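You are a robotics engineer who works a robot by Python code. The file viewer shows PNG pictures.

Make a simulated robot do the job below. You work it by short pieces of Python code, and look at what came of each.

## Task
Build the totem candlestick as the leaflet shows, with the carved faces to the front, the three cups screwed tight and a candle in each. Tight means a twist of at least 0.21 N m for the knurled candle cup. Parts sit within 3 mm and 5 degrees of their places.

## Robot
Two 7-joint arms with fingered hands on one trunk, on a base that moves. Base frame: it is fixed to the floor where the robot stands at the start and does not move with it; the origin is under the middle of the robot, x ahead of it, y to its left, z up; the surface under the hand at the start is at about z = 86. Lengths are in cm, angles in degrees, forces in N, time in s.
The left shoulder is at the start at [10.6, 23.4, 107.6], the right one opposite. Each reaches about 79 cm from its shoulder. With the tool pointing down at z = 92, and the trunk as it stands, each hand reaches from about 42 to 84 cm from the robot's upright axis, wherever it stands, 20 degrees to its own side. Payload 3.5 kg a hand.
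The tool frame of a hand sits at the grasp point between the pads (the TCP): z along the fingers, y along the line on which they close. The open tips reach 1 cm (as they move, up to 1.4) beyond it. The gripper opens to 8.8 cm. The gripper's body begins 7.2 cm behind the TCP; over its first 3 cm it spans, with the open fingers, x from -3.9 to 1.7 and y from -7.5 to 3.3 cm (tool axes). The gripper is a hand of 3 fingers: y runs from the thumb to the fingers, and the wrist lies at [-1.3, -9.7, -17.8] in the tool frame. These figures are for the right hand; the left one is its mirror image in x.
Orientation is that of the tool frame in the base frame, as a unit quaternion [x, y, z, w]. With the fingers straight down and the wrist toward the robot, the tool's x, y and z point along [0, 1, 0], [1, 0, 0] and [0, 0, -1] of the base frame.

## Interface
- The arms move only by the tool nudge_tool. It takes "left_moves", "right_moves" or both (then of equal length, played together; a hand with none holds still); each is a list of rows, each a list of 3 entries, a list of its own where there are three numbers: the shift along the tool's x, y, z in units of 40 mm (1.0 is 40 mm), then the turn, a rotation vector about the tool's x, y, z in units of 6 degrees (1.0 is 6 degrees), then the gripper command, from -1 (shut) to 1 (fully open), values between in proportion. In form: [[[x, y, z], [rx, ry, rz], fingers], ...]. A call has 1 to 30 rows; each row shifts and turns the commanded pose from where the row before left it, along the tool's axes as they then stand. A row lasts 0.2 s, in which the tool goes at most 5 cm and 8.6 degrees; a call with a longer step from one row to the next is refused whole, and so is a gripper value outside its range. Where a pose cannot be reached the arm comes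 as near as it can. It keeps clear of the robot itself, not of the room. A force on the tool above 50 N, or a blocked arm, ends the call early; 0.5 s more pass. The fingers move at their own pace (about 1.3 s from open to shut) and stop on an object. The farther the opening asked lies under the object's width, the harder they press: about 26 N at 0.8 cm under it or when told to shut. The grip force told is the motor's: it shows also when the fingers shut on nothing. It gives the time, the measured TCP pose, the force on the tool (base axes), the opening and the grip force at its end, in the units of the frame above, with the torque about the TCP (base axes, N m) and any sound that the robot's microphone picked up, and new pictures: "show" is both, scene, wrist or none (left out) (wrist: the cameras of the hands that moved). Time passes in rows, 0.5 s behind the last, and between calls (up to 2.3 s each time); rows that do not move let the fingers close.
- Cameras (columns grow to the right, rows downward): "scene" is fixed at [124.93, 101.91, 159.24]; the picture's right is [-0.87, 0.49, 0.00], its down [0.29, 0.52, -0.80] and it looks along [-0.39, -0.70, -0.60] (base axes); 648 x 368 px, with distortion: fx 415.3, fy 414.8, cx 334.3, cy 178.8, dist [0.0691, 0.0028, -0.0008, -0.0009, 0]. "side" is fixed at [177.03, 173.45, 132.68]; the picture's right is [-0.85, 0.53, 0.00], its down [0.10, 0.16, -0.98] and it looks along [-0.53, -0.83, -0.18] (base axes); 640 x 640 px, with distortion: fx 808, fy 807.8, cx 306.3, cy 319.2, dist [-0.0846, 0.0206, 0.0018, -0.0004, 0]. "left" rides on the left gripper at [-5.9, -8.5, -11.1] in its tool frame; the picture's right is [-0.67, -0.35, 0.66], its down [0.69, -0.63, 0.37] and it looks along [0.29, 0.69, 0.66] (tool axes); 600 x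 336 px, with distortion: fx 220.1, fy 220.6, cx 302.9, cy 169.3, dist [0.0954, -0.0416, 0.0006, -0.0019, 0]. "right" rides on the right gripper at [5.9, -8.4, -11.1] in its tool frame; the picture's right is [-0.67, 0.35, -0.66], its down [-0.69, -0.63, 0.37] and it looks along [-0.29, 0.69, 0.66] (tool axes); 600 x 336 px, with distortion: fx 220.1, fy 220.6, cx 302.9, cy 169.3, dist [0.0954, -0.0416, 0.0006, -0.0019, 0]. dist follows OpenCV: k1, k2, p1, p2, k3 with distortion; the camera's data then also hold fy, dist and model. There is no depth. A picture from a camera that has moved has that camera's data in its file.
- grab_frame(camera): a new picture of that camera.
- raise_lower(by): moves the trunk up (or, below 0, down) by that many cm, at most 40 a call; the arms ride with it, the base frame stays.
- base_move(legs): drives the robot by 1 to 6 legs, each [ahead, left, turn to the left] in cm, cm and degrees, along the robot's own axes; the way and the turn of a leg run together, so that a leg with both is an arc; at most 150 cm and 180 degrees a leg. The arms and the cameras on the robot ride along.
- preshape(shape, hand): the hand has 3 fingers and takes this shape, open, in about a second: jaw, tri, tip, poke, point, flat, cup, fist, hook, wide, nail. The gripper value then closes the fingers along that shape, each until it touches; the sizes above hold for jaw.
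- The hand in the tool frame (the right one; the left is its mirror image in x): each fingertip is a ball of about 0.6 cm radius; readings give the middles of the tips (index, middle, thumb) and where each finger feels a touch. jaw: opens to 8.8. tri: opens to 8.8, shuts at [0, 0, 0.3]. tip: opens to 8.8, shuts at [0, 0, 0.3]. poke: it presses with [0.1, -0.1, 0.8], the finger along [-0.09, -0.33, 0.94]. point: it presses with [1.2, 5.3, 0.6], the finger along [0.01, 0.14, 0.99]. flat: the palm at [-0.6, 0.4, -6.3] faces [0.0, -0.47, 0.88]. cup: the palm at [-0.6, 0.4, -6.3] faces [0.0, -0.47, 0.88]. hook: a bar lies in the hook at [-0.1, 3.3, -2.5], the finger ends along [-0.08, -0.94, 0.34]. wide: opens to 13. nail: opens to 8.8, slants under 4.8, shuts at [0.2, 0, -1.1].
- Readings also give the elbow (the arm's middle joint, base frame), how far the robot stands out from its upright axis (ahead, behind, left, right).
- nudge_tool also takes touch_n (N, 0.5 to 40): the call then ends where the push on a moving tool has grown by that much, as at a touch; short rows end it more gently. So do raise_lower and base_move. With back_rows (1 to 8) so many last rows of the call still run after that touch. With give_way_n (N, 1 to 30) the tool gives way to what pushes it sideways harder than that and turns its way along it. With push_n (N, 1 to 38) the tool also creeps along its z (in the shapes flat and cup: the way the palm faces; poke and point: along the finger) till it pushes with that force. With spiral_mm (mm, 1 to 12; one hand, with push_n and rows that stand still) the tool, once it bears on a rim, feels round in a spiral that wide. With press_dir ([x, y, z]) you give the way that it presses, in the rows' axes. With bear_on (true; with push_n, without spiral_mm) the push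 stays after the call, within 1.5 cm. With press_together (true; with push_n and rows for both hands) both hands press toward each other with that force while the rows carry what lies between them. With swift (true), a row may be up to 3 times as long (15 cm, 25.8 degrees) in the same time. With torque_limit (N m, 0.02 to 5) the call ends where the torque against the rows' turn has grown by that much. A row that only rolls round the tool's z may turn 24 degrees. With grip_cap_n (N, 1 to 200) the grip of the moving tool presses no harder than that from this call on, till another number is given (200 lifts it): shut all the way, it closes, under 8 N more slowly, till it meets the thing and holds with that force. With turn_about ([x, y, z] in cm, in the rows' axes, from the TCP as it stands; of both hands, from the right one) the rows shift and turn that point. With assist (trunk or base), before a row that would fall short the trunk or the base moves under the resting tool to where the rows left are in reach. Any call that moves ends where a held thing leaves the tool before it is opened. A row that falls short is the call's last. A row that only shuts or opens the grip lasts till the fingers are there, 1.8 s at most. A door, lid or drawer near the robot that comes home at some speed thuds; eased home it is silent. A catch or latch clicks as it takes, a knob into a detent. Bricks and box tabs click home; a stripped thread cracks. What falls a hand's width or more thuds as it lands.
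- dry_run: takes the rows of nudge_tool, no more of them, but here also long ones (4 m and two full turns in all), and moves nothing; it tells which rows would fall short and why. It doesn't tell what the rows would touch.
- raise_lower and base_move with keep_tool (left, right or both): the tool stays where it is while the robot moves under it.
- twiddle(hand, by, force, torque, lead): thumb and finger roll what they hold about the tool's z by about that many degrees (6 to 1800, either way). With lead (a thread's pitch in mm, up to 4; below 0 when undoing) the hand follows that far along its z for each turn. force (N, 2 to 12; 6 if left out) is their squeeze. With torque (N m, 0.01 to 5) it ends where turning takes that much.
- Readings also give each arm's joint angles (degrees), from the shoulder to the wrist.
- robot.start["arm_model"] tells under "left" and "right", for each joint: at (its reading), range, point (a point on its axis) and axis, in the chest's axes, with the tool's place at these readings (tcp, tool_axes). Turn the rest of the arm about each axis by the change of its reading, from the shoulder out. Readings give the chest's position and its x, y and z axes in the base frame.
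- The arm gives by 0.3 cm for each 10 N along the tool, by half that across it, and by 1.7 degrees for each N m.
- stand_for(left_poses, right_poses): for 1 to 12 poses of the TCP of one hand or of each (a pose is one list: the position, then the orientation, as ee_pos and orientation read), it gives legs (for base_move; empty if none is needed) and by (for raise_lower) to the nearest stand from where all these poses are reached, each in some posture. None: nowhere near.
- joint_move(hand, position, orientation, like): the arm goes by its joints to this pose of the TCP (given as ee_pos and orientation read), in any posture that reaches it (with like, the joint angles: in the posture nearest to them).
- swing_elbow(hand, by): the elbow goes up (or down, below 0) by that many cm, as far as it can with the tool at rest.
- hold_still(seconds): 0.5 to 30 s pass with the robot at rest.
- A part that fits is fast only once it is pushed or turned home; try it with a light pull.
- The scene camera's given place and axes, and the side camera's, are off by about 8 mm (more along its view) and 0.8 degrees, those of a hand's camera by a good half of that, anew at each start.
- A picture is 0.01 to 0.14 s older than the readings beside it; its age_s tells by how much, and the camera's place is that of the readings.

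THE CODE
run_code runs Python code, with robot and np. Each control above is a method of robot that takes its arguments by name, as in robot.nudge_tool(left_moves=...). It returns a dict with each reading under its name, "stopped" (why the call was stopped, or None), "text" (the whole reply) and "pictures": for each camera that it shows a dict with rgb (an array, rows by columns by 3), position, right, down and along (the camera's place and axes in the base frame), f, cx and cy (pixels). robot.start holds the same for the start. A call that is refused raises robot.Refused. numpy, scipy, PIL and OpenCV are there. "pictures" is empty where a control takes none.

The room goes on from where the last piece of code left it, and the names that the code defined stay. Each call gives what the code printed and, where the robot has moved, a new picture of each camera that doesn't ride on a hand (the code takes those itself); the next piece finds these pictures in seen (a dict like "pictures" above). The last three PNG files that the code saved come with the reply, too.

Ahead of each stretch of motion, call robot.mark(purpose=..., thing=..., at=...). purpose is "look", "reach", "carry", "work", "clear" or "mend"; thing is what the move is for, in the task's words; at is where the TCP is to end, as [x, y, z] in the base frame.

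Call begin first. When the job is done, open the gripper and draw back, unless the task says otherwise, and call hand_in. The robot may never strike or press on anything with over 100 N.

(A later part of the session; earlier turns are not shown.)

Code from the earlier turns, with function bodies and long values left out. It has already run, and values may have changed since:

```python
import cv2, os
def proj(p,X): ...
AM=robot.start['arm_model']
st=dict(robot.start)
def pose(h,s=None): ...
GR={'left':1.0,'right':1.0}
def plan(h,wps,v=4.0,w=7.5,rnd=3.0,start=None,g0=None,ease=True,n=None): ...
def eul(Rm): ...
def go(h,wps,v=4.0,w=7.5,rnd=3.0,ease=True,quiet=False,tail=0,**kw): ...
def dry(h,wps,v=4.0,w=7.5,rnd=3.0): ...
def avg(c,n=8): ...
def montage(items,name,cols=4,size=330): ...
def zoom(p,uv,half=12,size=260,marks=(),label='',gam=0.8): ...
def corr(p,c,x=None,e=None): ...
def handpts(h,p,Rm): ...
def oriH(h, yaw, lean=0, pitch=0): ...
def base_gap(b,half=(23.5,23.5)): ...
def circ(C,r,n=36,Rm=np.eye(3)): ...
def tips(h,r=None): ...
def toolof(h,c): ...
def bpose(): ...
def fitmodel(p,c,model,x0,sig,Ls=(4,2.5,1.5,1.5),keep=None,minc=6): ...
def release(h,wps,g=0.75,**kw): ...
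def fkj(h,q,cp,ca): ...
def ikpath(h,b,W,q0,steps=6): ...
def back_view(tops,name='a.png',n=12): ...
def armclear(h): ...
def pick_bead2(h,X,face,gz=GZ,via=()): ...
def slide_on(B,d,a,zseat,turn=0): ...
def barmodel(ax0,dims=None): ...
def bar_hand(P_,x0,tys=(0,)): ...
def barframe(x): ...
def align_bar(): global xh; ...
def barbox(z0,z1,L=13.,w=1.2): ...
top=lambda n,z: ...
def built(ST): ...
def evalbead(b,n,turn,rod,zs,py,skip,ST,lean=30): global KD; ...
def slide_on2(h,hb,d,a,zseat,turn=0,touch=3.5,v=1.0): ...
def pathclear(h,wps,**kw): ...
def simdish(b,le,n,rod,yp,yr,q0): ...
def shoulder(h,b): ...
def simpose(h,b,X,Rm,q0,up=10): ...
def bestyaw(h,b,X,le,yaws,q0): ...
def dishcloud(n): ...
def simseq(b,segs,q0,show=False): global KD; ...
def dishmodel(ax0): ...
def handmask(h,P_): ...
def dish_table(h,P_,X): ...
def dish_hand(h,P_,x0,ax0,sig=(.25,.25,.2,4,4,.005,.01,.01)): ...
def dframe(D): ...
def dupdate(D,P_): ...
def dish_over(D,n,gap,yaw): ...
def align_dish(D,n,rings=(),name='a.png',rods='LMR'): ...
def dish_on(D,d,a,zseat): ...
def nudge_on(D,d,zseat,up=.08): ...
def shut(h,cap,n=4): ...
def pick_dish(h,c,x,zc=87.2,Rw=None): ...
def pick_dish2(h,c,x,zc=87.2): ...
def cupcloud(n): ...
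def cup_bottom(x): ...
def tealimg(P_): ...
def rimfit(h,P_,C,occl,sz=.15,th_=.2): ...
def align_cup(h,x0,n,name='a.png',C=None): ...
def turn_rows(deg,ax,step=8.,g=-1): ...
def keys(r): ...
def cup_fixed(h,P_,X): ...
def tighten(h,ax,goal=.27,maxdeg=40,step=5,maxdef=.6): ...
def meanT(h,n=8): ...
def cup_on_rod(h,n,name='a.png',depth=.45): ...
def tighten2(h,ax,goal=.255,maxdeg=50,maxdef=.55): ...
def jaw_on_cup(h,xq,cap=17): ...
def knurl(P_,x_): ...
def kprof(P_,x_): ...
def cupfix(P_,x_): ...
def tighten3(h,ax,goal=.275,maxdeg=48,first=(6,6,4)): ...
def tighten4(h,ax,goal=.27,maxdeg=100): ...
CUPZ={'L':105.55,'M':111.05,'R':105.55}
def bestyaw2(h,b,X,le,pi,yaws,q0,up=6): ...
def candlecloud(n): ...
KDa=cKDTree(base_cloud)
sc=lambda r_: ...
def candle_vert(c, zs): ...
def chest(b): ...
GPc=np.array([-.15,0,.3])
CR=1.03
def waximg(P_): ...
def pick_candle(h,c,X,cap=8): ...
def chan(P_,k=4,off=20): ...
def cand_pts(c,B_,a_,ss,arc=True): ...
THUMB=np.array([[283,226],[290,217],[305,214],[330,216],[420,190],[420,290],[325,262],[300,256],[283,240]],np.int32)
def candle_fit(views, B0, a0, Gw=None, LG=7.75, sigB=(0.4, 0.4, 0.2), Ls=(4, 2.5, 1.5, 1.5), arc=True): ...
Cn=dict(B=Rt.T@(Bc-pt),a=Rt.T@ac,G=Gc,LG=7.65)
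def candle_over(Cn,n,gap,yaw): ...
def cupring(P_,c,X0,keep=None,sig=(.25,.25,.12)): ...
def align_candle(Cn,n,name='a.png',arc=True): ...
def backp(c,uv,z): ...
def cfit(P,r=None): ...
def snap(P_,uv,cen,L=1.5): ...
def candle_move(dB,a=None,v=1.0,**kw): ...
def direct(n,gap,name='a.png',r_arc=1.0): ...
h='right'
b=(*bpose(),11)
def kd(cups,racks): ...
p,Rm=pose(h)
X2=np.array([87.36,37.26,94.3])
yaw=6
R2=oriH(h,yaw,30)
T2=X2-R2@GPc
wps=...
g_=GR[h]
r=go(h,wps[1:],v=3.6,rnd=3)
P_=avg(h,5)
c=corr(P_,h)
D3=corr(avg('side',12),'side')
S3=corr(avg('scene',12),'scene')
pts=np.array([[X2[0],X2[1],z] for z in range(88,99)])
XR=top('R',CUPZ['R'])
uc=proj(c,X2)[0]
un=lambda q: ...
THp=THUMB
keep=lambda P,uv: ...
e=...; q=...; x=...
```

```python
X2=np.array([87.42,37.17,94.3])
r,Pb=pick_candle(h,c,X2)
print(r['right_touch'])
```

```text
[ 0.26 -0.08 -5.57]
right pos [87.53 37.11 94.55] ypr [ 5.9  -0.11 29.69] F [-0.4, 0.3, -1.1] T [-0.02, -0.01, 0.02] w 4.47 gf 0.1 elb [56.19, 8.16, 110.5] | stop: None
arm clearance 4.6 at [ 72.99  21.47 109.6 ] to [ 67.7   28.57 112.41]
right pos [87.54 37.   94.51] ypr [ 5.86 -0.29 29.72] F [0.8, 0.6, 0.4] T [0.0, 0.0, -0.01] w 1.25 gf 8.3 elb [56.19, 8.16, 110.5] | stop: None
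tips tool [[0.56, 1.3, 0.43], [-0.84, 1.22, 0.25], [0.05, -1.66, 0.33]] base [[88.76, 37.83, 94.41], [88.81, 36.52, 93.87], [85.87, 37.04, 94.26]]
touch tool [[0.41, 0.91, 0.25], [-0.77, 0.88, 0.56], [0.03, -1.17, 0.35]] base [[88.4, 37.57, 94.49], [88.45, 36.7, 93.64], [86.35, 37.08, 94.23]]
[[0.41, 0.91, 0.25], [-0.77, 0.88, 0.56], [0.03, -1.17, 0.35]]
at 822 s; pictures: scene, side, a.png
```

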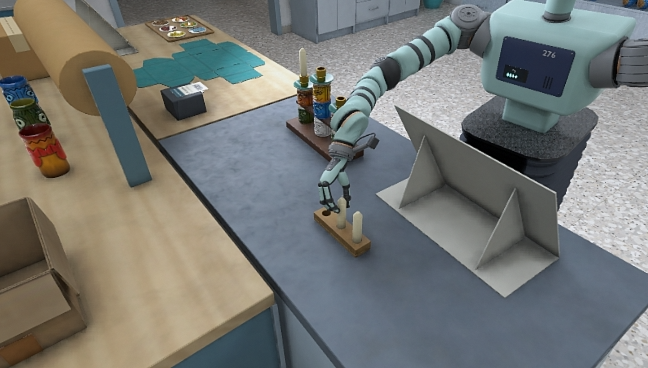

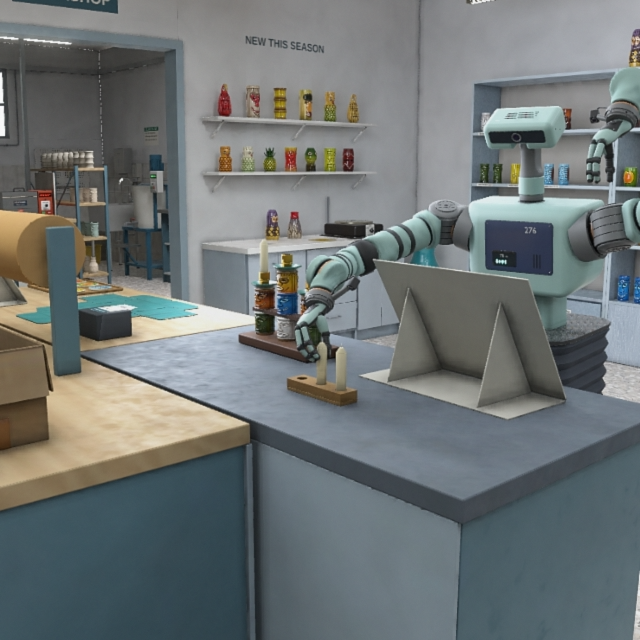

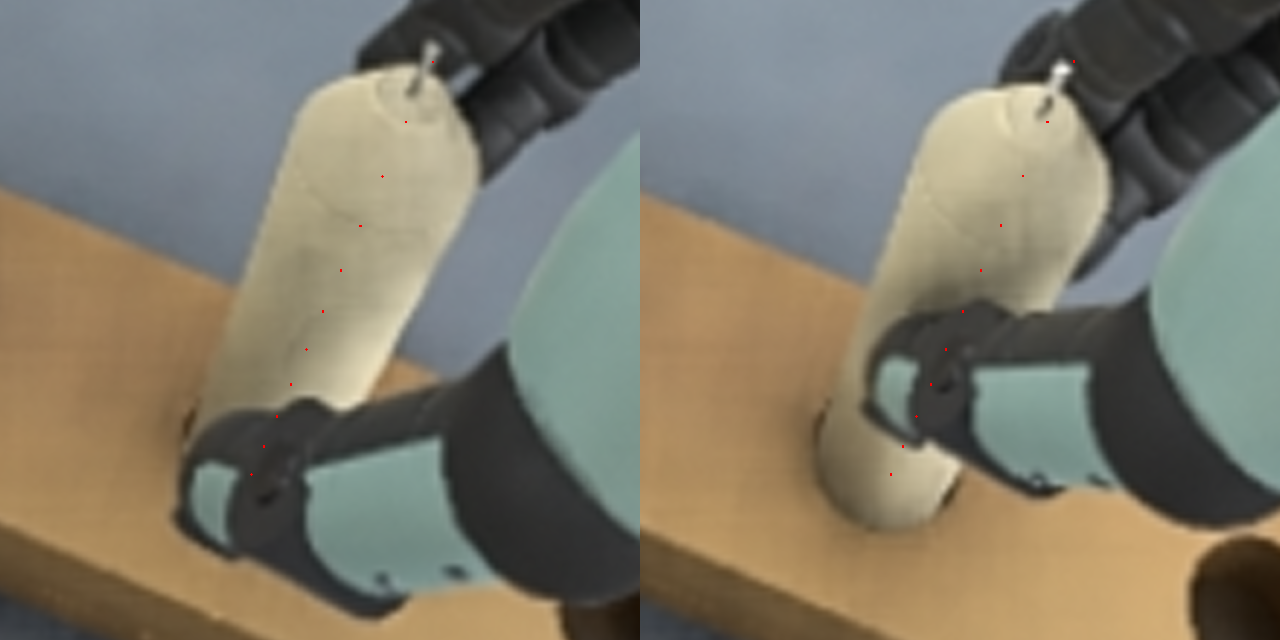

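```python
p,Rm=pose(h);G_=np.array(r['right_touch']);Gc=np.array([(G_[0,0]+G_[1,0])/4+G_[2,0]/2,G_[2,1]+CR-.03,.3])
a_t=Rm.T@np.array([0,0,1.]);Cn1=dict(Cn);Cn=dict(G=Gc,a=a_t,B=Gc-7.65*a_t,LG=7.65)
robot.mark(purpose='carry',thing='second candle to the middle cup',at=[71.6,-3.2,119.9])
r=go(h,[(p+[0,0,10],Rm,-1)],v=2.2,touch_n=5);tips(h,r);armclear(h)
P_=avg(h,5);c=corr(P_,h);pt,Rt=toolof(h,c);D3=corr(avg('side',14),'side');S3=corr(avg('scene',14),'scene')
B0=pt+Rt@Cn['B'];a0=Rt@Cn['a'];Gw=pt+Rt@Cn['G']
Bh,ah,es=candle_fit([(chan(P_),c,np.linspace(.5,8.8,24),.4,True),(chan(D3),D3,np.linspace(.6,6,12),.3,False),(chan(S3),S3,np.linspace(.6,6,12),.3,False)],B0,a0,Gw,7.65,arc=True)
print(B0,a0,'->',Bh,ah)
montage([zoom(P_,proj(c,Bh+4*ah)[0],55,460,[es[0],proj(c,circ(Bh,CR,18))],gam=1),zoom(D3,proj(D3,Bh+4*ah)[0],36,460,[es[1]]),zoom(S3,proj(S3,Bh+4*ah)[0],32,460,[es[2]])],'a.png',3,460)
```

```text
right pos [ 87.33  36.8  104.62] ypr [ 5.86 -0.29 29.72] F [-0.2, -0.5, -0.1] T [-0.01, 0.02, 0.02] w 1.29 gf 8.2 elb [57.05, 6.6, 115.95] | stop: None
tips tool [[0.56, 1.3, 0.43], [-1.04, 1.17, 0.3], [0.03, -1.62, 0.28]] base [[88.55, 37.63, 104.52], [88.57, 36.17, 103.84], [85.7, 36.8, 104.4]]
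touch tool [[0.44, 0.93, 0.31], [-0.85, 0.78, 0.39], [-0.09, -1.07, 0.24]] base [[88.2, 37.43, 104.56], [88.16, 36.34, 103.86], [86.26, 36.73, 104.37]]
arm clearance 6.4 at [ 73.12  20.95 118.41] to [ 67.7   28.57 112.41]
fit [(39, 0.12), (33, 0.18), (33, 0.11)]
[87.25 37.02 96.64] [-0.  0.  1.] -> [87.37 37.28 96.96] [-0.02 -0.03  1.  ]
at 827 s; pictures: scene, side, a.png
```

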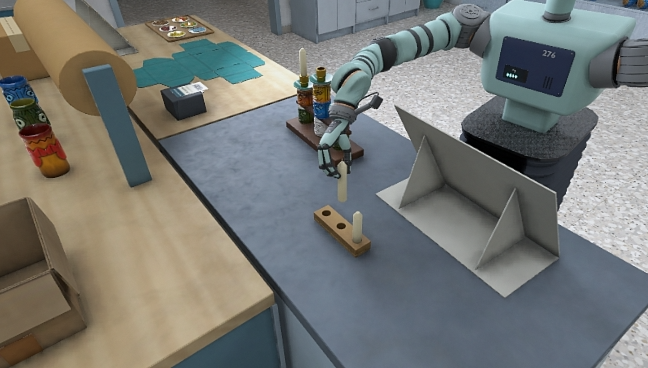

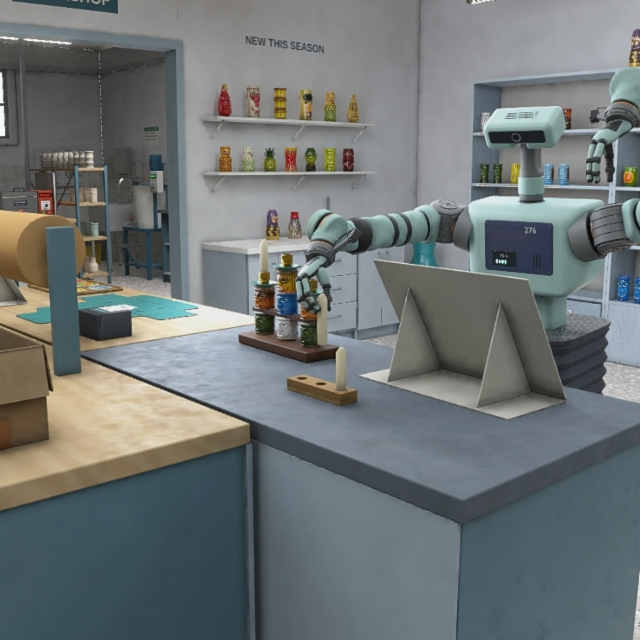

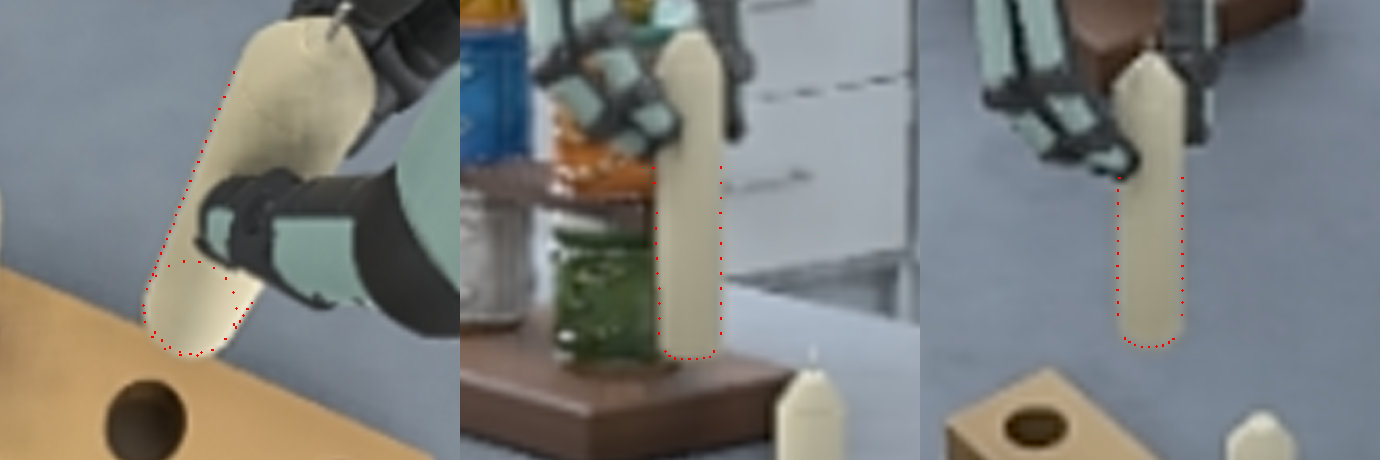

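```python
Cn['B']=Rt.T@(Bh-pt);Cn['a']=Rt.T@ah;print(Cn)
pM,RM=candle_over(Cn,'M',.8,-45);print(pM,eul(RM))
p,Rm=pose(h);KD=kd('R',['c3'])
wps=[(np.array([86.8,31,113.]),oriH(h,2,29),-1),(np.array([83,14,123.]),oriH(h,-18,28),-1),(pM+[1.5,1.5,3.6],RM,-1),(pM+[0,0,2.2],RM,-1),(pM,RM,-1)]
print([(a[0],a[1]) for a in ikpath(h,b,[(w[0],w[1]) for w in wps],st['right_joint angles'])])
rows,seq=plan(h,wps,v=3.0,rnd=2.5);print(len(rows),[round(float(KD.query(p_+R_@Cn['B'])[0]),1) for p_,R_ in seq]);pathclear(h,wps,v=3,rnd=2.5)
rr=dry(h,wps,v=3,rnd=2.5)
```

```text
{'G': array([-0.08, -0.17,  0.3 ]), 'a': array([ 0.47, -0.02, -0.88]), 'B': array([-3.49,  0.01,  6.79]), 'LG': 7.65}
[ 71.58  -3.33 119.48] [-45.    -1.36  27.84]
[(np.float64(0.0), np.float64(11.2)), (np.float64(0.0), np.float64(17.7)), (np.float64(0.0), np.float64(23.8)), (np.float64(0.0), np.float64(23.4)), (np.float64(0.0), np.float64(21.7))]
19 [6.3, 8.8, 11.5, 14.3, 17.2, 18.6, 18.3, 18.4, 17.4, 16.8, 15.7, 14.0, 12.5, 10.2, 7.9, 5.7, 4.2, 2.7, 1.6]
hand clearance [(9.1, 0), (10.8, 0), (12.3, 1), (13.8, 1), (15.0, 5), (15.8, 5), (16.9, 5), (18.3, 5), (20.1, 5), (20.4, 2), (19.8, 2), (18.5, 3), (17.0, 3), (15.9, 3), (14.7, 6), (13.6, 6), (11.4, 6), (8.7, 6), (7.5, 6)]
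19 every row is in reach
right fingertips at the last pose, as now bent (base frame): [[73.0, -3.7, 119.1], [72.0, -4.6, 118.5], [70.7, -2.1, 119.0]]
at 827 s; pictures: scene, side
```

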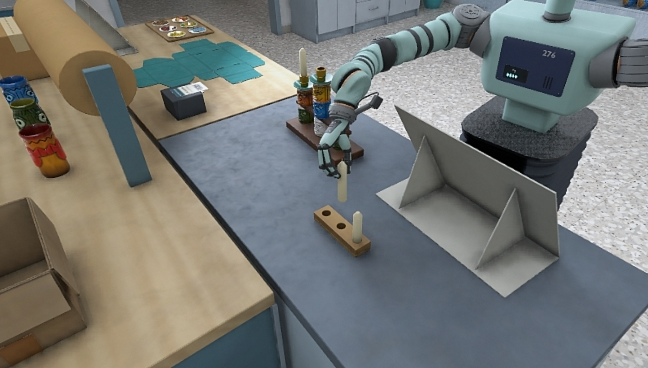

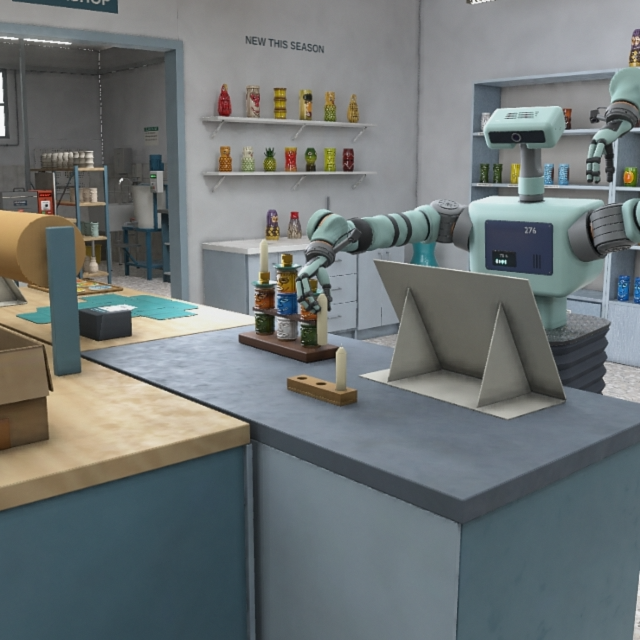

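```python
r=go(h,wps,v=3.0,rnd=2.5);tips(h,r)
d,a,P_=align_candle(Cn,'M',name='b.png')
P_,c,D3,S3,Cc,e1,fit,ring,dv,tv=direct('M',.8)
print('cup',Cc,dv,tv)
X0=top('M',CUPZ['M'])
montage([zoom(P_,proj(c,Cc+[0,0,.5])[0],26,460,[e1],gam=.9),zoom(D3,proj(D3,X0+[0,0,.3])[0],10,460,[proj(D3,circ(X0,1.39,24))]),zoom(S3,proj(S3,X0+[0,0,.3])[0],9,460,[proj(S3,circ(X0,1.39,24))])],'a.png',3,460)
```

```text
right pos [ 71.83  -3.37 119.32] ypr [-44.8   -1.27  28.36] F [-0.8, -0.9, 0.2] T [0.0, 0.0, 0.04] w 1.29 gf 7.6 elb [35.26, -20.38, 129.37] | stop: None
tips tool [[0.56, 1.3, 0.43], [-1.04, 1.17, 0.3], [0.03, -1.62, 0.28]] base [[73.24, -3.79, 119.18], [72.1, -4.73, 118.54], [70.79, -2.11, 119.12]]
touch tool [[0.39, 0.99, 0.31], [-0.82, 0.78, 0.33], [-0.08, -1.12, 0.24]] base [[72.88, -3.72, 119.21], [71.97, -4.31, 118.62], [71.06, -2.55, 119.1]]
fit [(25, 0.06)]
hand: dish-map [-0.22  0.08  0.06] 0.13 60 | bottom-dish [0.45 0.23 0.58] axis [-0.   -0.05  1.  ]
fit [(24, 0.15)]
  fixed: bottom-cup along [-0.86  0.51] -0.3 tilt 0.024 (hand says -0.27 -0.023 )
fit [(24, 0.06)]
  fixed: bottom-cup along [-0.89  0.45] -0.37 tilt 0.013 (hand says -0.3 -0.02 )
cup [ 71.34  -3.07 111.05] [-0.69  0.72  0.  ] [-0.72 -0.69  0.  ]
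at 831 s; pictures: scene, side, b.png, a.png
```

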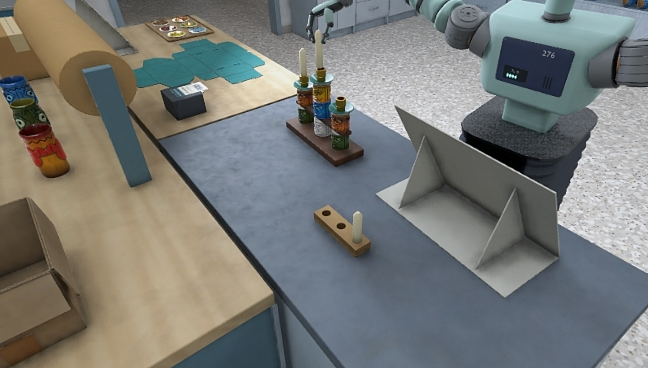

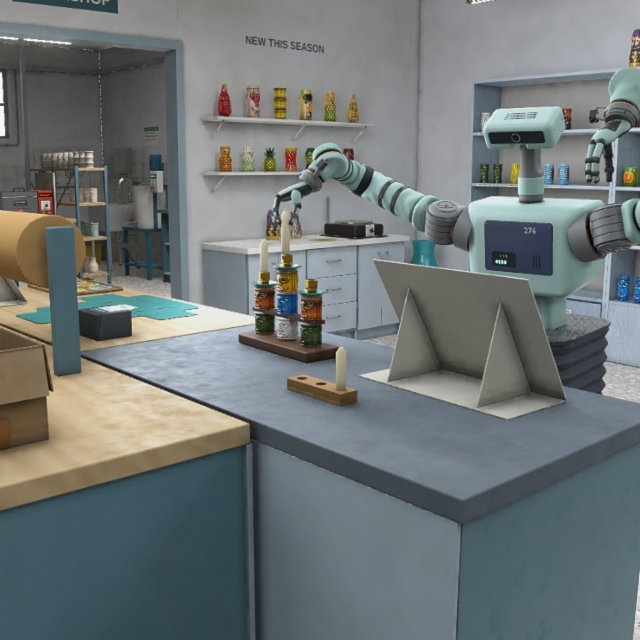

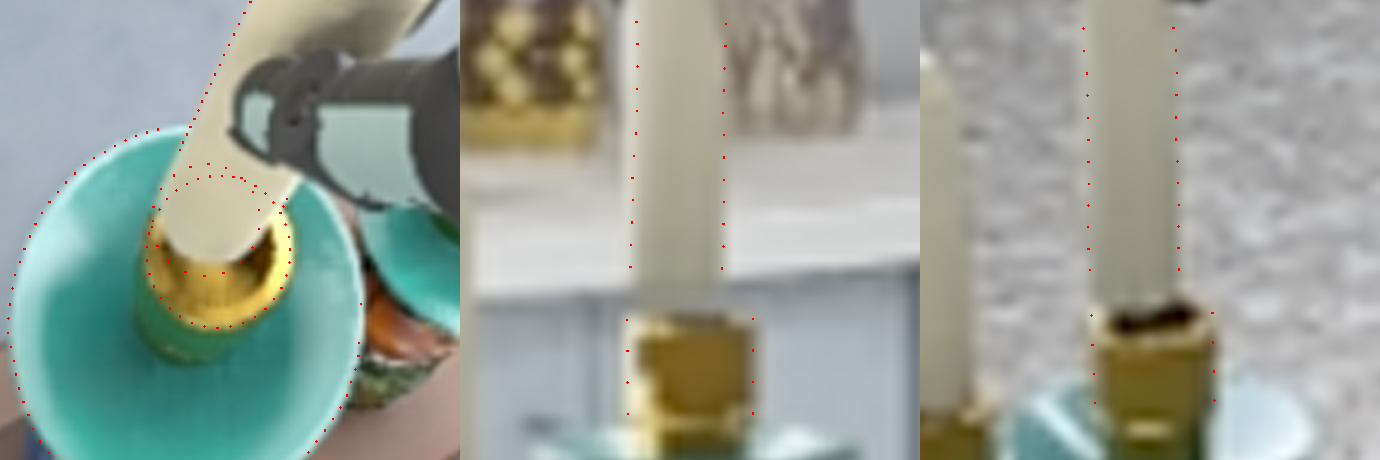

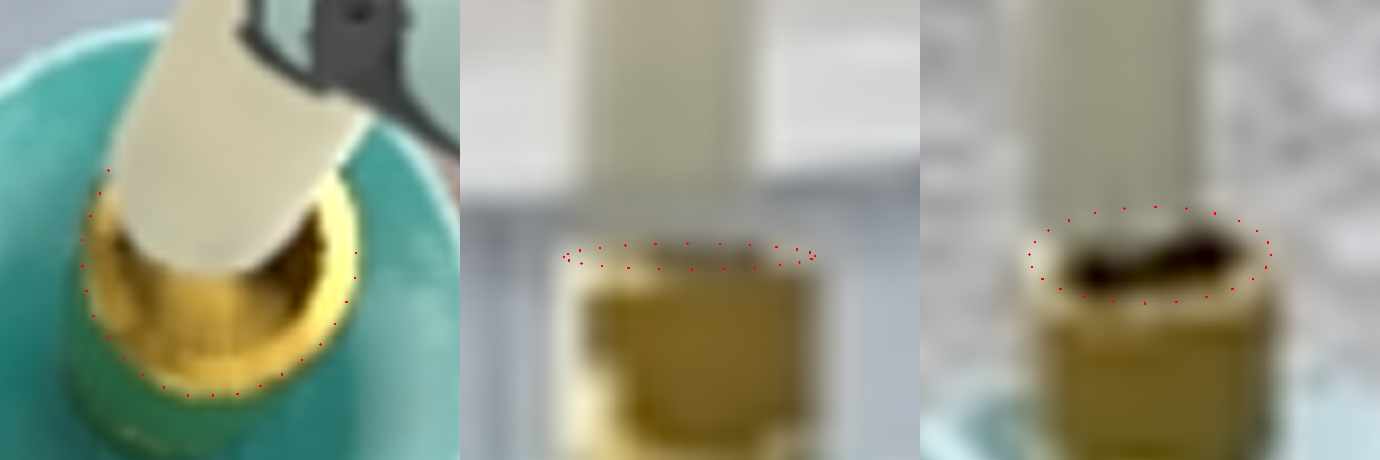

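```python
Cb,e2=fit(Cc+[.44,.15,.7],1.0,np.linspace(-70,70,15),(2,1.5,1.),chan(P_,k=2,off=0) if False else P_);print('arc',Cb-Cc)
robot.mark(purpose='carry',thing='second candle into the middle cup',at=[71.4,-3.4,116.7])
r=candle_move(np.array([-.44,-.14,-.35]),[-.031,-.018,1],v=.4,touch_n=2)
Cn['a']=pose('right')[1].T@np.array([0,0,1.])
d,a,P_=align_candle(Cn,'M',name='b.png')
P_,c,D3,S3,Cc,e1,fit,ring,dv,tv=direct('M',.3)
Cb,e2=fit(Cc+[0,0,.3],1.0,np.linspace(-55,55,13),(1.5,1.2,1.),P_);print('arc',Cb-Cc,(Cb-Cc)@dv,(Cb-Cc)@tv)
montage([zoom(P_,proj(c,Cc+[0,0,.5])[0],22,460,[e1,e2],gam=.9),zoom(D3,proj(D3,X0+[0,0,.3])[0],10,460,[proj(D3,circ(X0,1.39,24))]),zoom(S3,proj(S3,X0+[0,0,.3])[0],9,460,[proj(S3,circ(X0,1.39,24))])],'a.png',3,460)
```

```text
arc [0.54 0.1  0.7 ]
right pos [ 71.53  -3.25 118.9 ] ypr [-44.75  -1.89  26.21] F [0.6, 0.1, 0.3] T [0.0, -0.05, 0.0] w 1.29 gf 8.3 elb [35.8, -20.13, 129.1] | stop: None
fit [(23, 0.06)]
hand: dish-map [-0.25  0.19  0.04] 0.17 55 | bottom-dish [0.21 0.01 0.19] axis [-0.01 -0.    1.  ]
fit [(23, 0.11)]
  fixed: bottom-cup along [-0.86  0.51] 0.09 tilt 0.001 (hand says -0.17 0.01 )
fit [(24, 0.11)]
  fixed: bottom-cup along [-0.89  0.45] 0.03 tilt -0.0 (hand says -0.18 0.01 )
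arc [0.04 0.14 0.3 ] 0.07900963339452008 -0.12095092611487657
at 833 s; pictures: scene, side, b.png, a.png
```

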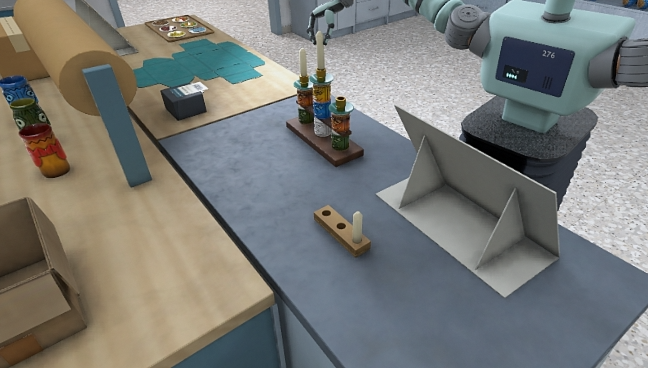

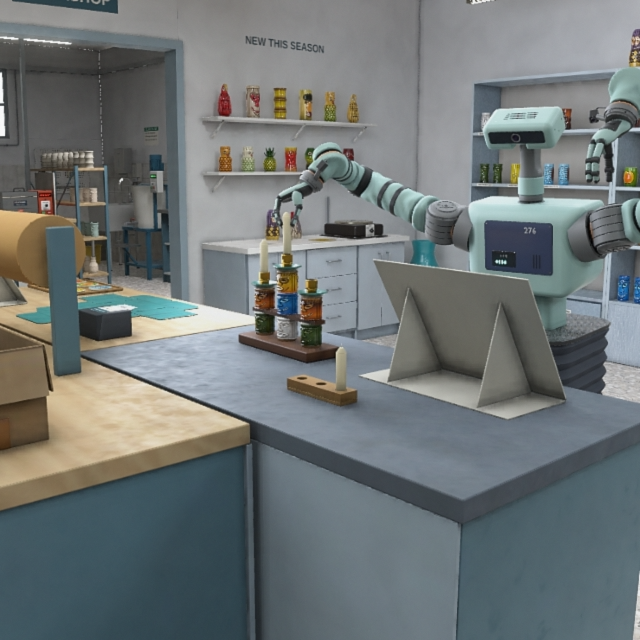

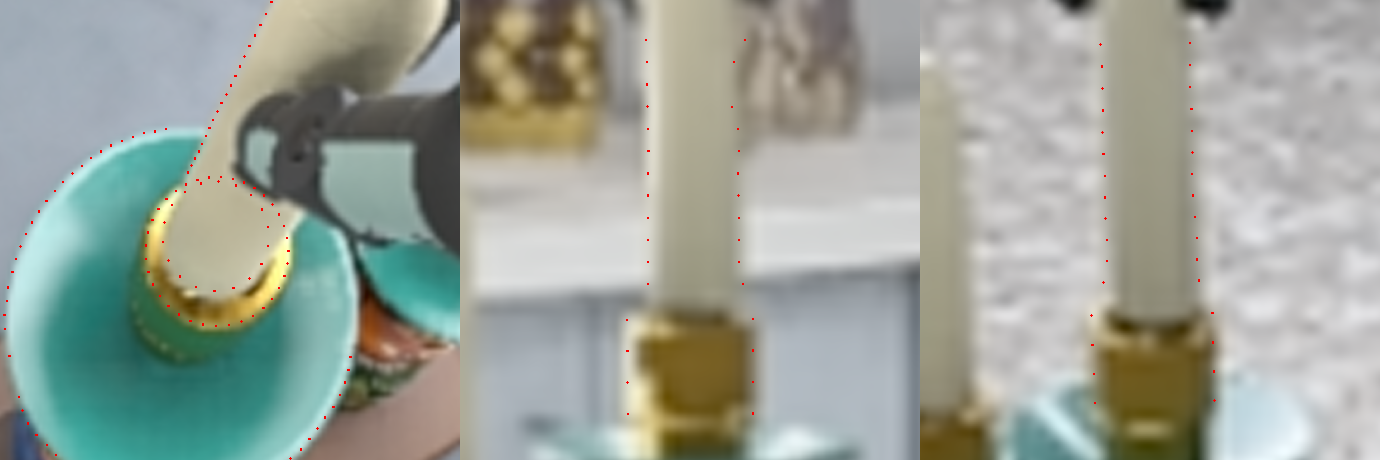

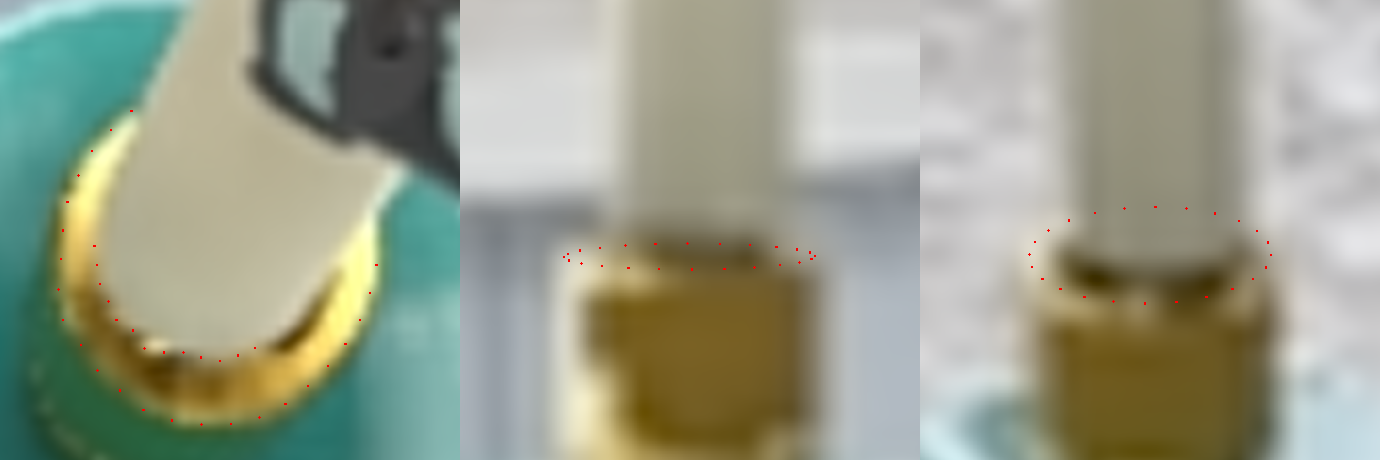

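```python
p,Rm=pose('right');z0=p[2]
r=go('right',[(p+[-.015,-.12,-.03],Rm,-1),(p+[-.015,-.12,-2.8],Rm,-1)],v=.22,rnd=.03,touch_n=3)
print('sank',z0-pose('right')[0][2]);tips('right',r)
P_=avg('right',4);c=corr(P_,'right');D3=corr(avg('side',12),'side');S3=corr(avg('scene',12),'scene')
ax=np.array([X0+[0,0,z] for z in range(10)])
montage([zoom(P_,proj(c,X0+[0,0,1.5])[0],45,460,[],gam=.9),zoom(D3,proj(D3,X0+[0,0,3])[0],30,460,[proj(D3,ax)]),zoom(S3,proj(S3,X0+[0,0,3])[0],24,460,[proj(S3,ax)])],'a.png',3,460)
```

```text
right pos [ 71.54  -3.44 116.8 ] ypr [-44.75  -1.89  26.21] F [0.1, -0.7, 0.6] T [0.0, -0.03, 0.01] w 1.3 gf 8.0 elb [35.3, -20.4, 129.0] | stop: stopped in row 14 (right hand): the force on the tool changed by as much as was asked; the commanded pose now lies on the row's line, as far along as the tool got
sank 2.1000000000000085
tips tool [[0.56, 1.3, 0.43], [-1.04, 1.17, 0.3], [0.03, -1.62, 0.28]] base [[72.95, -3.86, 116.62], [71.79, -4.81, 116.03], [70.49, -2.19, 116.62]]
touch tool [[0.39, 0.89, 0.32], [-0.82, 0.79, 0.54], [-0.03, -1.09, 0.29]] base [[72.51, -3.71, 116.66], [71.73, -4.33, 115.93], [70.83, -2.59, 116.56]]
at 836 s; pictures: scene, side, a.png
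```

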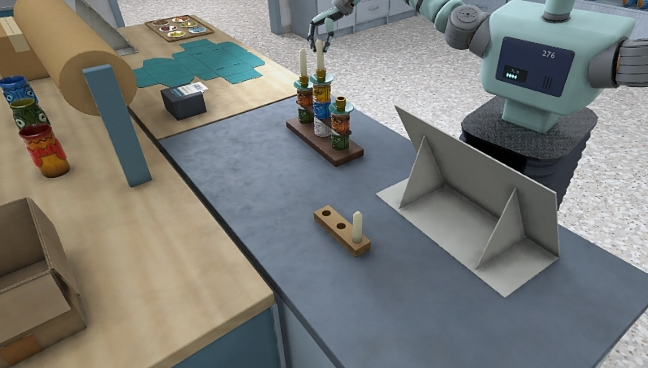

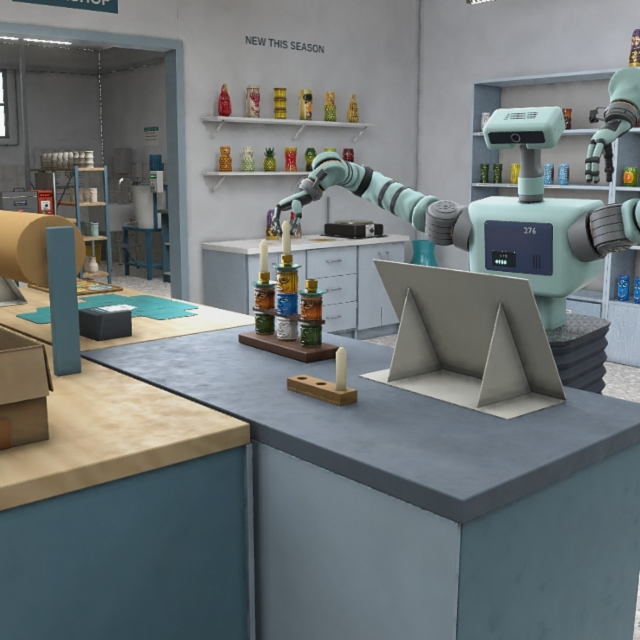

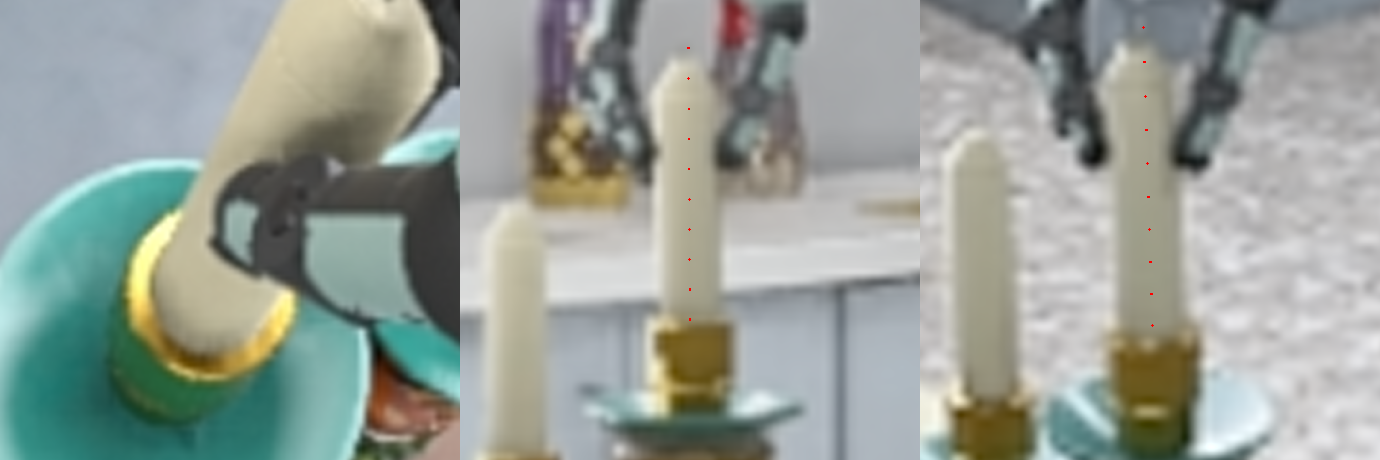

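```python
KD=kd('RM',[]);X3=np.array([86.45,43.17,94.3]);q0=st['right_joint angles'];p,Rm=pose(h);b=(*bpose(),11)
print(b,st['chest position'],chest(b)[0],shoulder(h,b),base_gap(b) if False else '')
res=[]
for dz in (11,8,5,2):
  for yaw in (8,14,20,26):
    for le,pi in ((30,0),(36,0),(30,-8),(30,8),(24,0)):
        R3=oriH(h,yaw,le,pi);T3=X3-R3@GPc;bb=(*b[:3],dz)
        W=[(p+[0,0,6.8],Rm),(np.array([80,8,124.]),oriH(h,-25,27)),(np.array([86,28,119.]),oriH(h,yaw-10,le,pi)),(T3+[0,0,14],R3),(T3+[0,0,5.5],R3),(T3,R3)]
        o=ikpath(h,bb,W,q0,steps=4);lo,hi=np.array(AM[h]['range']).T
        H,hr=handpts(h,T3,R3);hc=(KD.query(H)[0]-hr).min()
        res.append((dz,yaw,le,pi,max(a[0] for a in o),min(a[1] for a in o),round(float(hc),1),min(np.minimum(a[3]-lo,hi-a[3]).min() for a in o),round(float(np.linalg.norm(handpts(h,T3,R3)[0][0]-shoulder(h,bb))),1),o[-1][2],o[-1][3]))
for r_ in sorted([x for x in res if x[4]<.2],key=lambda x:-x[5])[:30]: print(*r_)
print(AM[h]['range'])
```

```text
(np.float64(13.69), np.float64(27.45), np.float64(16.7), 11) [14.55, 27.48, 117.42] [ 15.44  27.86 117.34] [ 27.22   7.25 119.99] 
5 20 36 0 0.0 3.2 9.2 5.0 56.6 [ 59.  11. 106.] [  82.   29.  -44.   46. -119.   58. -164.]
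8 26 30 8 0.1 3.0 8.4 2.0 57.1 [ 58.  11. 109.] [  81.   29.  -55.   44. -105.   45. -170.]
8 20 36 0 0.0 2.9 9.2 2.0 57.9 [ 58.  13. 109.] [  81.   25.  -46.   37. -112.   53. -170.]
5 14 36 0 0.0 2.8 7.9 16.0 55.5 [ 59.  11. 104.] [  79.   29.  -40.   52. -132.   60. -152.]
5 26 30 8 0.1 2.6 8.4 2.0 55.7 [ 59.  10. 106.] [  82.   32.  -50.   51. -115.   51. -167.]
5 20 30 0 0.0 2.4 8.5 4.0 56.5 [ 59.  12. 107.] [  85.   29.  -48.   46. -122.   60. -162.]
8 14 36 0 0.0 2.3 7.9 16.0 56.8 [ 57.  12. 107.] [  78.   26.  -44.   45. -125.   53. -155.]
5 20 30 8 0.0 2.3 7.1 11.0 54.7 [ 59.   9. 105.] [  79.   32.  -46.   57. -130.   53. -155.]
2 20 30 0 0.0 2.3 8.5 4.0 55.4 [ 60.  11. 105.] [  88.   33.  -47.   52. -125.   65. -159.]
8 20 30 8 0.0 2.2 7.1 11.0 56.1 [ 58.  10. 108.] [  78.   29.  -50.   50. -124.   47. -157.]
2 14 30 0 0.0 2.1 7.3 13.0 54.5 [ 60.  11. 104.] [  85.   32.  -43.   57. -137.   68. -150.]
11 14 36 0 0.0 1.9 7.9 10.0 58.4 [ 56.  14. 110.] [  77.   22.  -47.   34. -116.   47. -162.]
8 20 30 0 0.0 1.9 8.5 3.0 57.8 [ 58.  13. 110.] [  83.   25.  -51.   38. -116.   54. -167.]
5 8 36 0 0.0 1.9 6.7 20.0 54.5 [ 58.  10. 104.] [  78.   29.  -40.   57. -141.   61. -141.]
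2 14 30 -8 0.0 1.8 9.3 3.0 56.6 [ 60.  13. 106.] [  91.   30.  -47.   45. -128.   72. -157.]
11 20 30 8 0.0 1.7 7.1 8.0 57.6 [ 56.  12. 110.] [  76.   25.  -53.   40. -115.   41. -164.]
5 14 30 0 0.0 1.7 7.3 14.0 55.6 [ 59.  11. 106.] [  82.   29.  -45.   51. -134.   62. -151.]
2 20 24 0 0.0 1.7 8.0 2.0 55.5 [ 60.  12. 106.] [  91.   33.  -52.   52. -127.   66. -158.]
8 8 36 0 0.0 1.4 6.7 25.0 55.9 [ 57.  11. 106.] [  75.   26.  -41.   51. -138.   56. -143.]
8 14 30 0 0.0 1.4 7.3 14.0 56.9 [ 58.  12. 109.] [  81.   26.  -48.   44. -129.   56. -154.]
5 14 30 -8 0.0 1.4 9.3 3.0 57.7 [ 59.  14. 109.] [  89.   26.  -48.   38. -125.   67. -160.]
5 14 30 8 0.0 1.4 5.9 20.0 53.8 [ 59.   9. 104.] [  78.   31.  -44.   61. -142.   56. -144.]
5 20 24 0 0.0 1.4 8.0 2.0 56.6 [ 59.  13. 108.] [  88.   29.  -53.   46. -125.   62. -161.]
2 8 36 0 0.0 1.4 6.7 16.0 53.3 [ 60.  10. 102.] [  81.   33.  -40.   62. -142.   66. -139.]
2 8 30 -8 0.0 1.4 8.2 14.0 55.8 [ 60.  13. 105.] [  89.   29.  -43.   50. -138.   75. -148.]
2 14 36 0 0.0 1.4 7.9 16.0 54.3 [ 60.  10. 102.] [  82.   32.  -38.   58. -135.   65. -150.]
2 20 36 0 0.0 1.4 9.2 5.0 55.4 [ 60.  10. 103.] [  84.   33.  -42.   53. -123.   63. -160.]
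2 8 30 0 0.0 1.2 6.2 16.0 53.7 [ 60.  10. 104.] [  85.   33.  -46.   60. -142.   69. -139.]
8 14 30 8 0.0 1.1 5.9 22.0 55.2 [ 57.  10. 106.] [  75.   28.  -44.   55. -140.   51. -147.]
2 14 30 8 0.0 1.1 5.9 16.0 52.6 [ 60.   9. 102.] [  81.   35.  -44.   66. -143.   61. -143.]
[[-66.0, 170.0], [-23.0, 147.0], [-147.0, 147.0], [2.0, 144.0], [-164.0, 164.0], [-164.0, 164.0], [-172.0, 172.0]]
at 836 s; pictures: none, as the robot has not moved
```

```python
print(base_gap(b[:3]) if True else '')
lo,hi=np.array(AM[h]['range']).T
def trial(bb,yaw,le,pi=0):
    R3=oriH(h,yaw,le,pi);T3=X3-R3@GPc
    d=float(np.linalg.norm(handpts(h,T3,R3)[0][0]-shoulder(h,bb)))
    if d>58.3: return None
    W=[(p+[0,0,6.8],Rm),(np.array([80,8,124.]),oriH(h,-25,27)),(np.array([86,28,119.]),oriH(h,yaw-10,le,pi)),(T3+[0,0,14],R3),(T3+[0,0,5.5],R3),(T3,R3)]
    o=ikpath(h,bb,W,q0,steps=3)
    if max(a[0] for a in o)>.2: return None
    return (float(min(a[1] for a in o)),float(min(np.minimum(a[3]-lo,hi-a[3]).min() for a in o)),round(d,1),np.round(bb,1),yaw,le,pi,o[-1][2])
res=[]
for dz in (11,6):
    for le in (36,42,48):
        for yaw in (4,10,16,22):
            t=trial((*b[:3],dz),yaw,le)
            if t: res.append(t)
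for r_ in sorted(res,key=lambda x:-x[0])[:16]: print(*r_)
```

```text
2.7692459257634776
3.4 14.0 57.8 [13.7 27.4 16.7 11. ] 10 48 0 [ 56.  12. 107.]
3.4 2.0 57.4 [13.7 27.4 16.7  6. ] 22 36 0 [ 58.  12. 107.]
3.4 2.0 57.6 [13.7 27.4 16.7  6. ] 22 42 0 [ 58.  12. 106.]
2.9 12.0 56.2 [13.7 27.4 16.7  6. ] 16 36 0 [ 58.  11. 106.]
2.8 21.0 55.1 [13.7 27.4 16.7  6. ] 10 42 0 [ 58.  10. 103.]
2.7 12.0 56.3 [13.7 27.4 16.7  6. ] 16 42 0 [ 58.  11. 104.]
2.4 29.0 56.6 [13.7 27.4 16.7 11. ] 4 48 0 [ 55.  10. 107.]
2.3 18.0 57.7 [13.7 27.4 16.7 11. ] 10 42 0 [ 56.  12. 108.]
2.3 21.0 53.9 [13.7 27.4 16.7  6. ] 4 48 0 [ 57.   9. 101.]
2.3 21.0 55.0 [13.7 27.4 16.7  6. ] 10 48 0 [ 57.  10. 102.]
2.1 21.0 54.1 [13.7 27.4 16.7  6. ] 4 42 0 [ 58.   9. 103.]
2.1 10.0 56.4 [13.7 27.4 16.7  6. ] 16 48 0 [ 58.  10. 103.]
2.0 21.0 55.2 [13.7 27.4 16.7  6. ] 10 36 0 [ 58.  11. 104.]
1.4 29.0 56.7 [13.7 27.4 16.7 11. ] 4 42 0 [ 56.  11. 108.]
1.3 21.0 57.7 [13.7 27.4 16.7 11. ] 10 36 0 [ 56.  13. 110.]
1.1 21.0 54.4 [13.7 27.4 16.7  6. ] 4 36 0 [ 58.  10. 105.]
at 836 s; pictures: none, as the robot has not moved
```

```python
import time;t0=time.time();res=[]
for th in (16.7,30,45):
  for y in (18,23,27.5,32):
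    xs=[x for x in np.arange(4,22,.5) if base_gap((x,y,th))>=2.5]
    if not xs: continue
    x=max(xs)
    for dz in (11,6):
      for yaw,le in ((10,36),(18,30),(18,38),(26,30)):
        t=trial((x,y,th,dz),yaw,le)
        if t: res.append(t)
for r_ in sorted(res,key=lambda x:-x[0])[:16]: print(*r_)
print(time.time()-t0)
```

```text
3.5 9.0 57.7 [14.5 23.  16.7  6. ] 18 38 0 [ 58.  11. 107.]
3.4 8.0 56.8 [13.5 27.5 16.7  6. ] 18 38 0 [ 58.  12. 106.]
3.2 7.0 55.8 [13.  32.  16.7  6. ] 18 38 0 [ 58.  12. 105.]
3.2 5.0 57.3 [10.  27.5 30.  11. ] 18 38 0 [ 57.  12. 110.]
3.1 6.0 54.6 [ 9. 32. 30.  6.] 18 38 0 [ 58.  12. 105.]
2.8 9.0 57.6 [11. 18. 30.  6.] 18 38 0 [ 59.  11. 106.]
2.6 10.0 54.8 [10.  27.5 30.   6. ] 18 38 0 [ 59.  11. 105.]
2.6 2.0 57.0 [ 9. 32. 30. 11.] 18 38 0 [ 57.  14. 111.]
2.4 12.0 56.4 [11. 18. 30.  6.] 10 36 0 [ 59.  10. 105.]
2.4 18.0 54.6 [10.5 23.  30.   6. ] 10 36 0 [ 59.  10. 104.]
2.4 8.0 56.0 [10.5 23.  30.   6. ] 18 30 0 [ 59.  11. 106.]
2.3 10.0 55.9 [10.5 23.  30.   6. ] 18 38 0 [ 59.  11. 104.]
2.3 7.0 54.7 [10.  27.5 30.   6. ] 18 30 0 [ 59.  12. 106.]
2.2 18.0 56.5 [14.5 23.  16.7  6. ] 10 36 0 [ 58.  10. 106.]
2.2 7.0 57.8 [11. 18. 30.  6.] 18 30 0 [ 59.  12. 108.]
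2.1 14.0 53.3 [10.  27.5 30.   6. ] 10 36 0 [ 58.  11. 103.]
5.827215909957886
at 836 s; pictures: none, as the robot has not moved
```

```python
box=np.array([[x,y,z] for x in (-2.4,0,2) for y in np.linspace(-4.5,4.9,8) for z in np.linspace(-7,0.9,6)]+[[x,y,z] for x in (-3.9,1.7) for y in np.linspace(-7.5,3.3,6) for z in (-7.2,-8.7,-10.2)])
KDM=type(KDa)(np.concatenate([circ(top('M',z),1.03,10) for z in np.arange(111,119.1,.5)]+[circ(top('M',z),1.4,10) for z in (109,110,111)]+[circ(top('M',108.3),3.7,30),top('M',120.4)[None]]))
for yaw in (-20,-30,-40,-50,-60,-70):
    RL=oriH(h,yaw,30);TL=top('L',111.3)
    print(yaw,round(KDM.query(TL+box@RL.T)[0].min(),1),simpose(h,(*b[:3],6),TL,RL,q0,up=5))
yaw=18;R3=oriH(h,yaw,36);T3=X3-R3@GPc
wps=[(p+[0,0,6.8],Rm,.2),(np.array([80,10,124.5]),oriH(h,-22,29),.2),(np.array([86,30,120.]),oriH(h,yaw-8,35),.2),(T3+[0,0,19],R3,.2)]
g_=GR[h];GR[h]=.2;pathclear(h,wps,v=3.5,rnd=2);rr=dry(h,wps,v=3.5,rnd=2);GR[h]=g_
for a_ in ikpath(h,b,[(w[0],w[1]) for w in wps],q0): print(a_)
```

```text
-20 0.3 (1.3, 19.0, 32)
-30 1.6 (1.7, 17.0, 31)
-40 1.7 (2.2, 15.0, 30)
-50 1.9 (2.9, 15.0, 30)
-60 1.7 (3.7, 3.0, 30)
-70 1.6 None
hand clearance [(3.4, 6), (5.4, 6), (6.2, 6), (6.9, 3), (8.1, 3), (10.1, 3), (11.9, 2), (13.2, 2), (14.6, 1), (16.0, 1), (17.2, 0), (18.3, 0), (18.1, 5), (17.4, 5), (16.6, 1), (15.6, 1), (15.1, 1), (14.8, 0)]
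18 every row is in reach
right fingertips at the last pose, as now bent (base frame): [[87.6, 44.1, 113.5], [87.9, 42.9, 112.7], [85.1, 42.8, 113.3]]
(np.float64(0.0), np.float64(18.2), array([ 37., -20., 129.]), array([  78.,  111.,  -45.,  109., -128.,  100., -117.]))
(np.float64(0.0), np.float64(13.1), array([ 49., -13., 126.]), array([  86.,   84.,  -45.,   92., -133.,   96., -131.]))
(np.float64(0.0), np.float64(8.3), array([ 57.,   2., 122.]), array([  90.,   50.,  -45.,   59., -120.,   79., -158.]))
(np.float64(0.0), np.float64(9.0), array([ 57.,  14., 121.]), array([  96.,   27.,  -47.,   31., -113.,   67., -170.]))
at 836 s; pictures: scene, side
```

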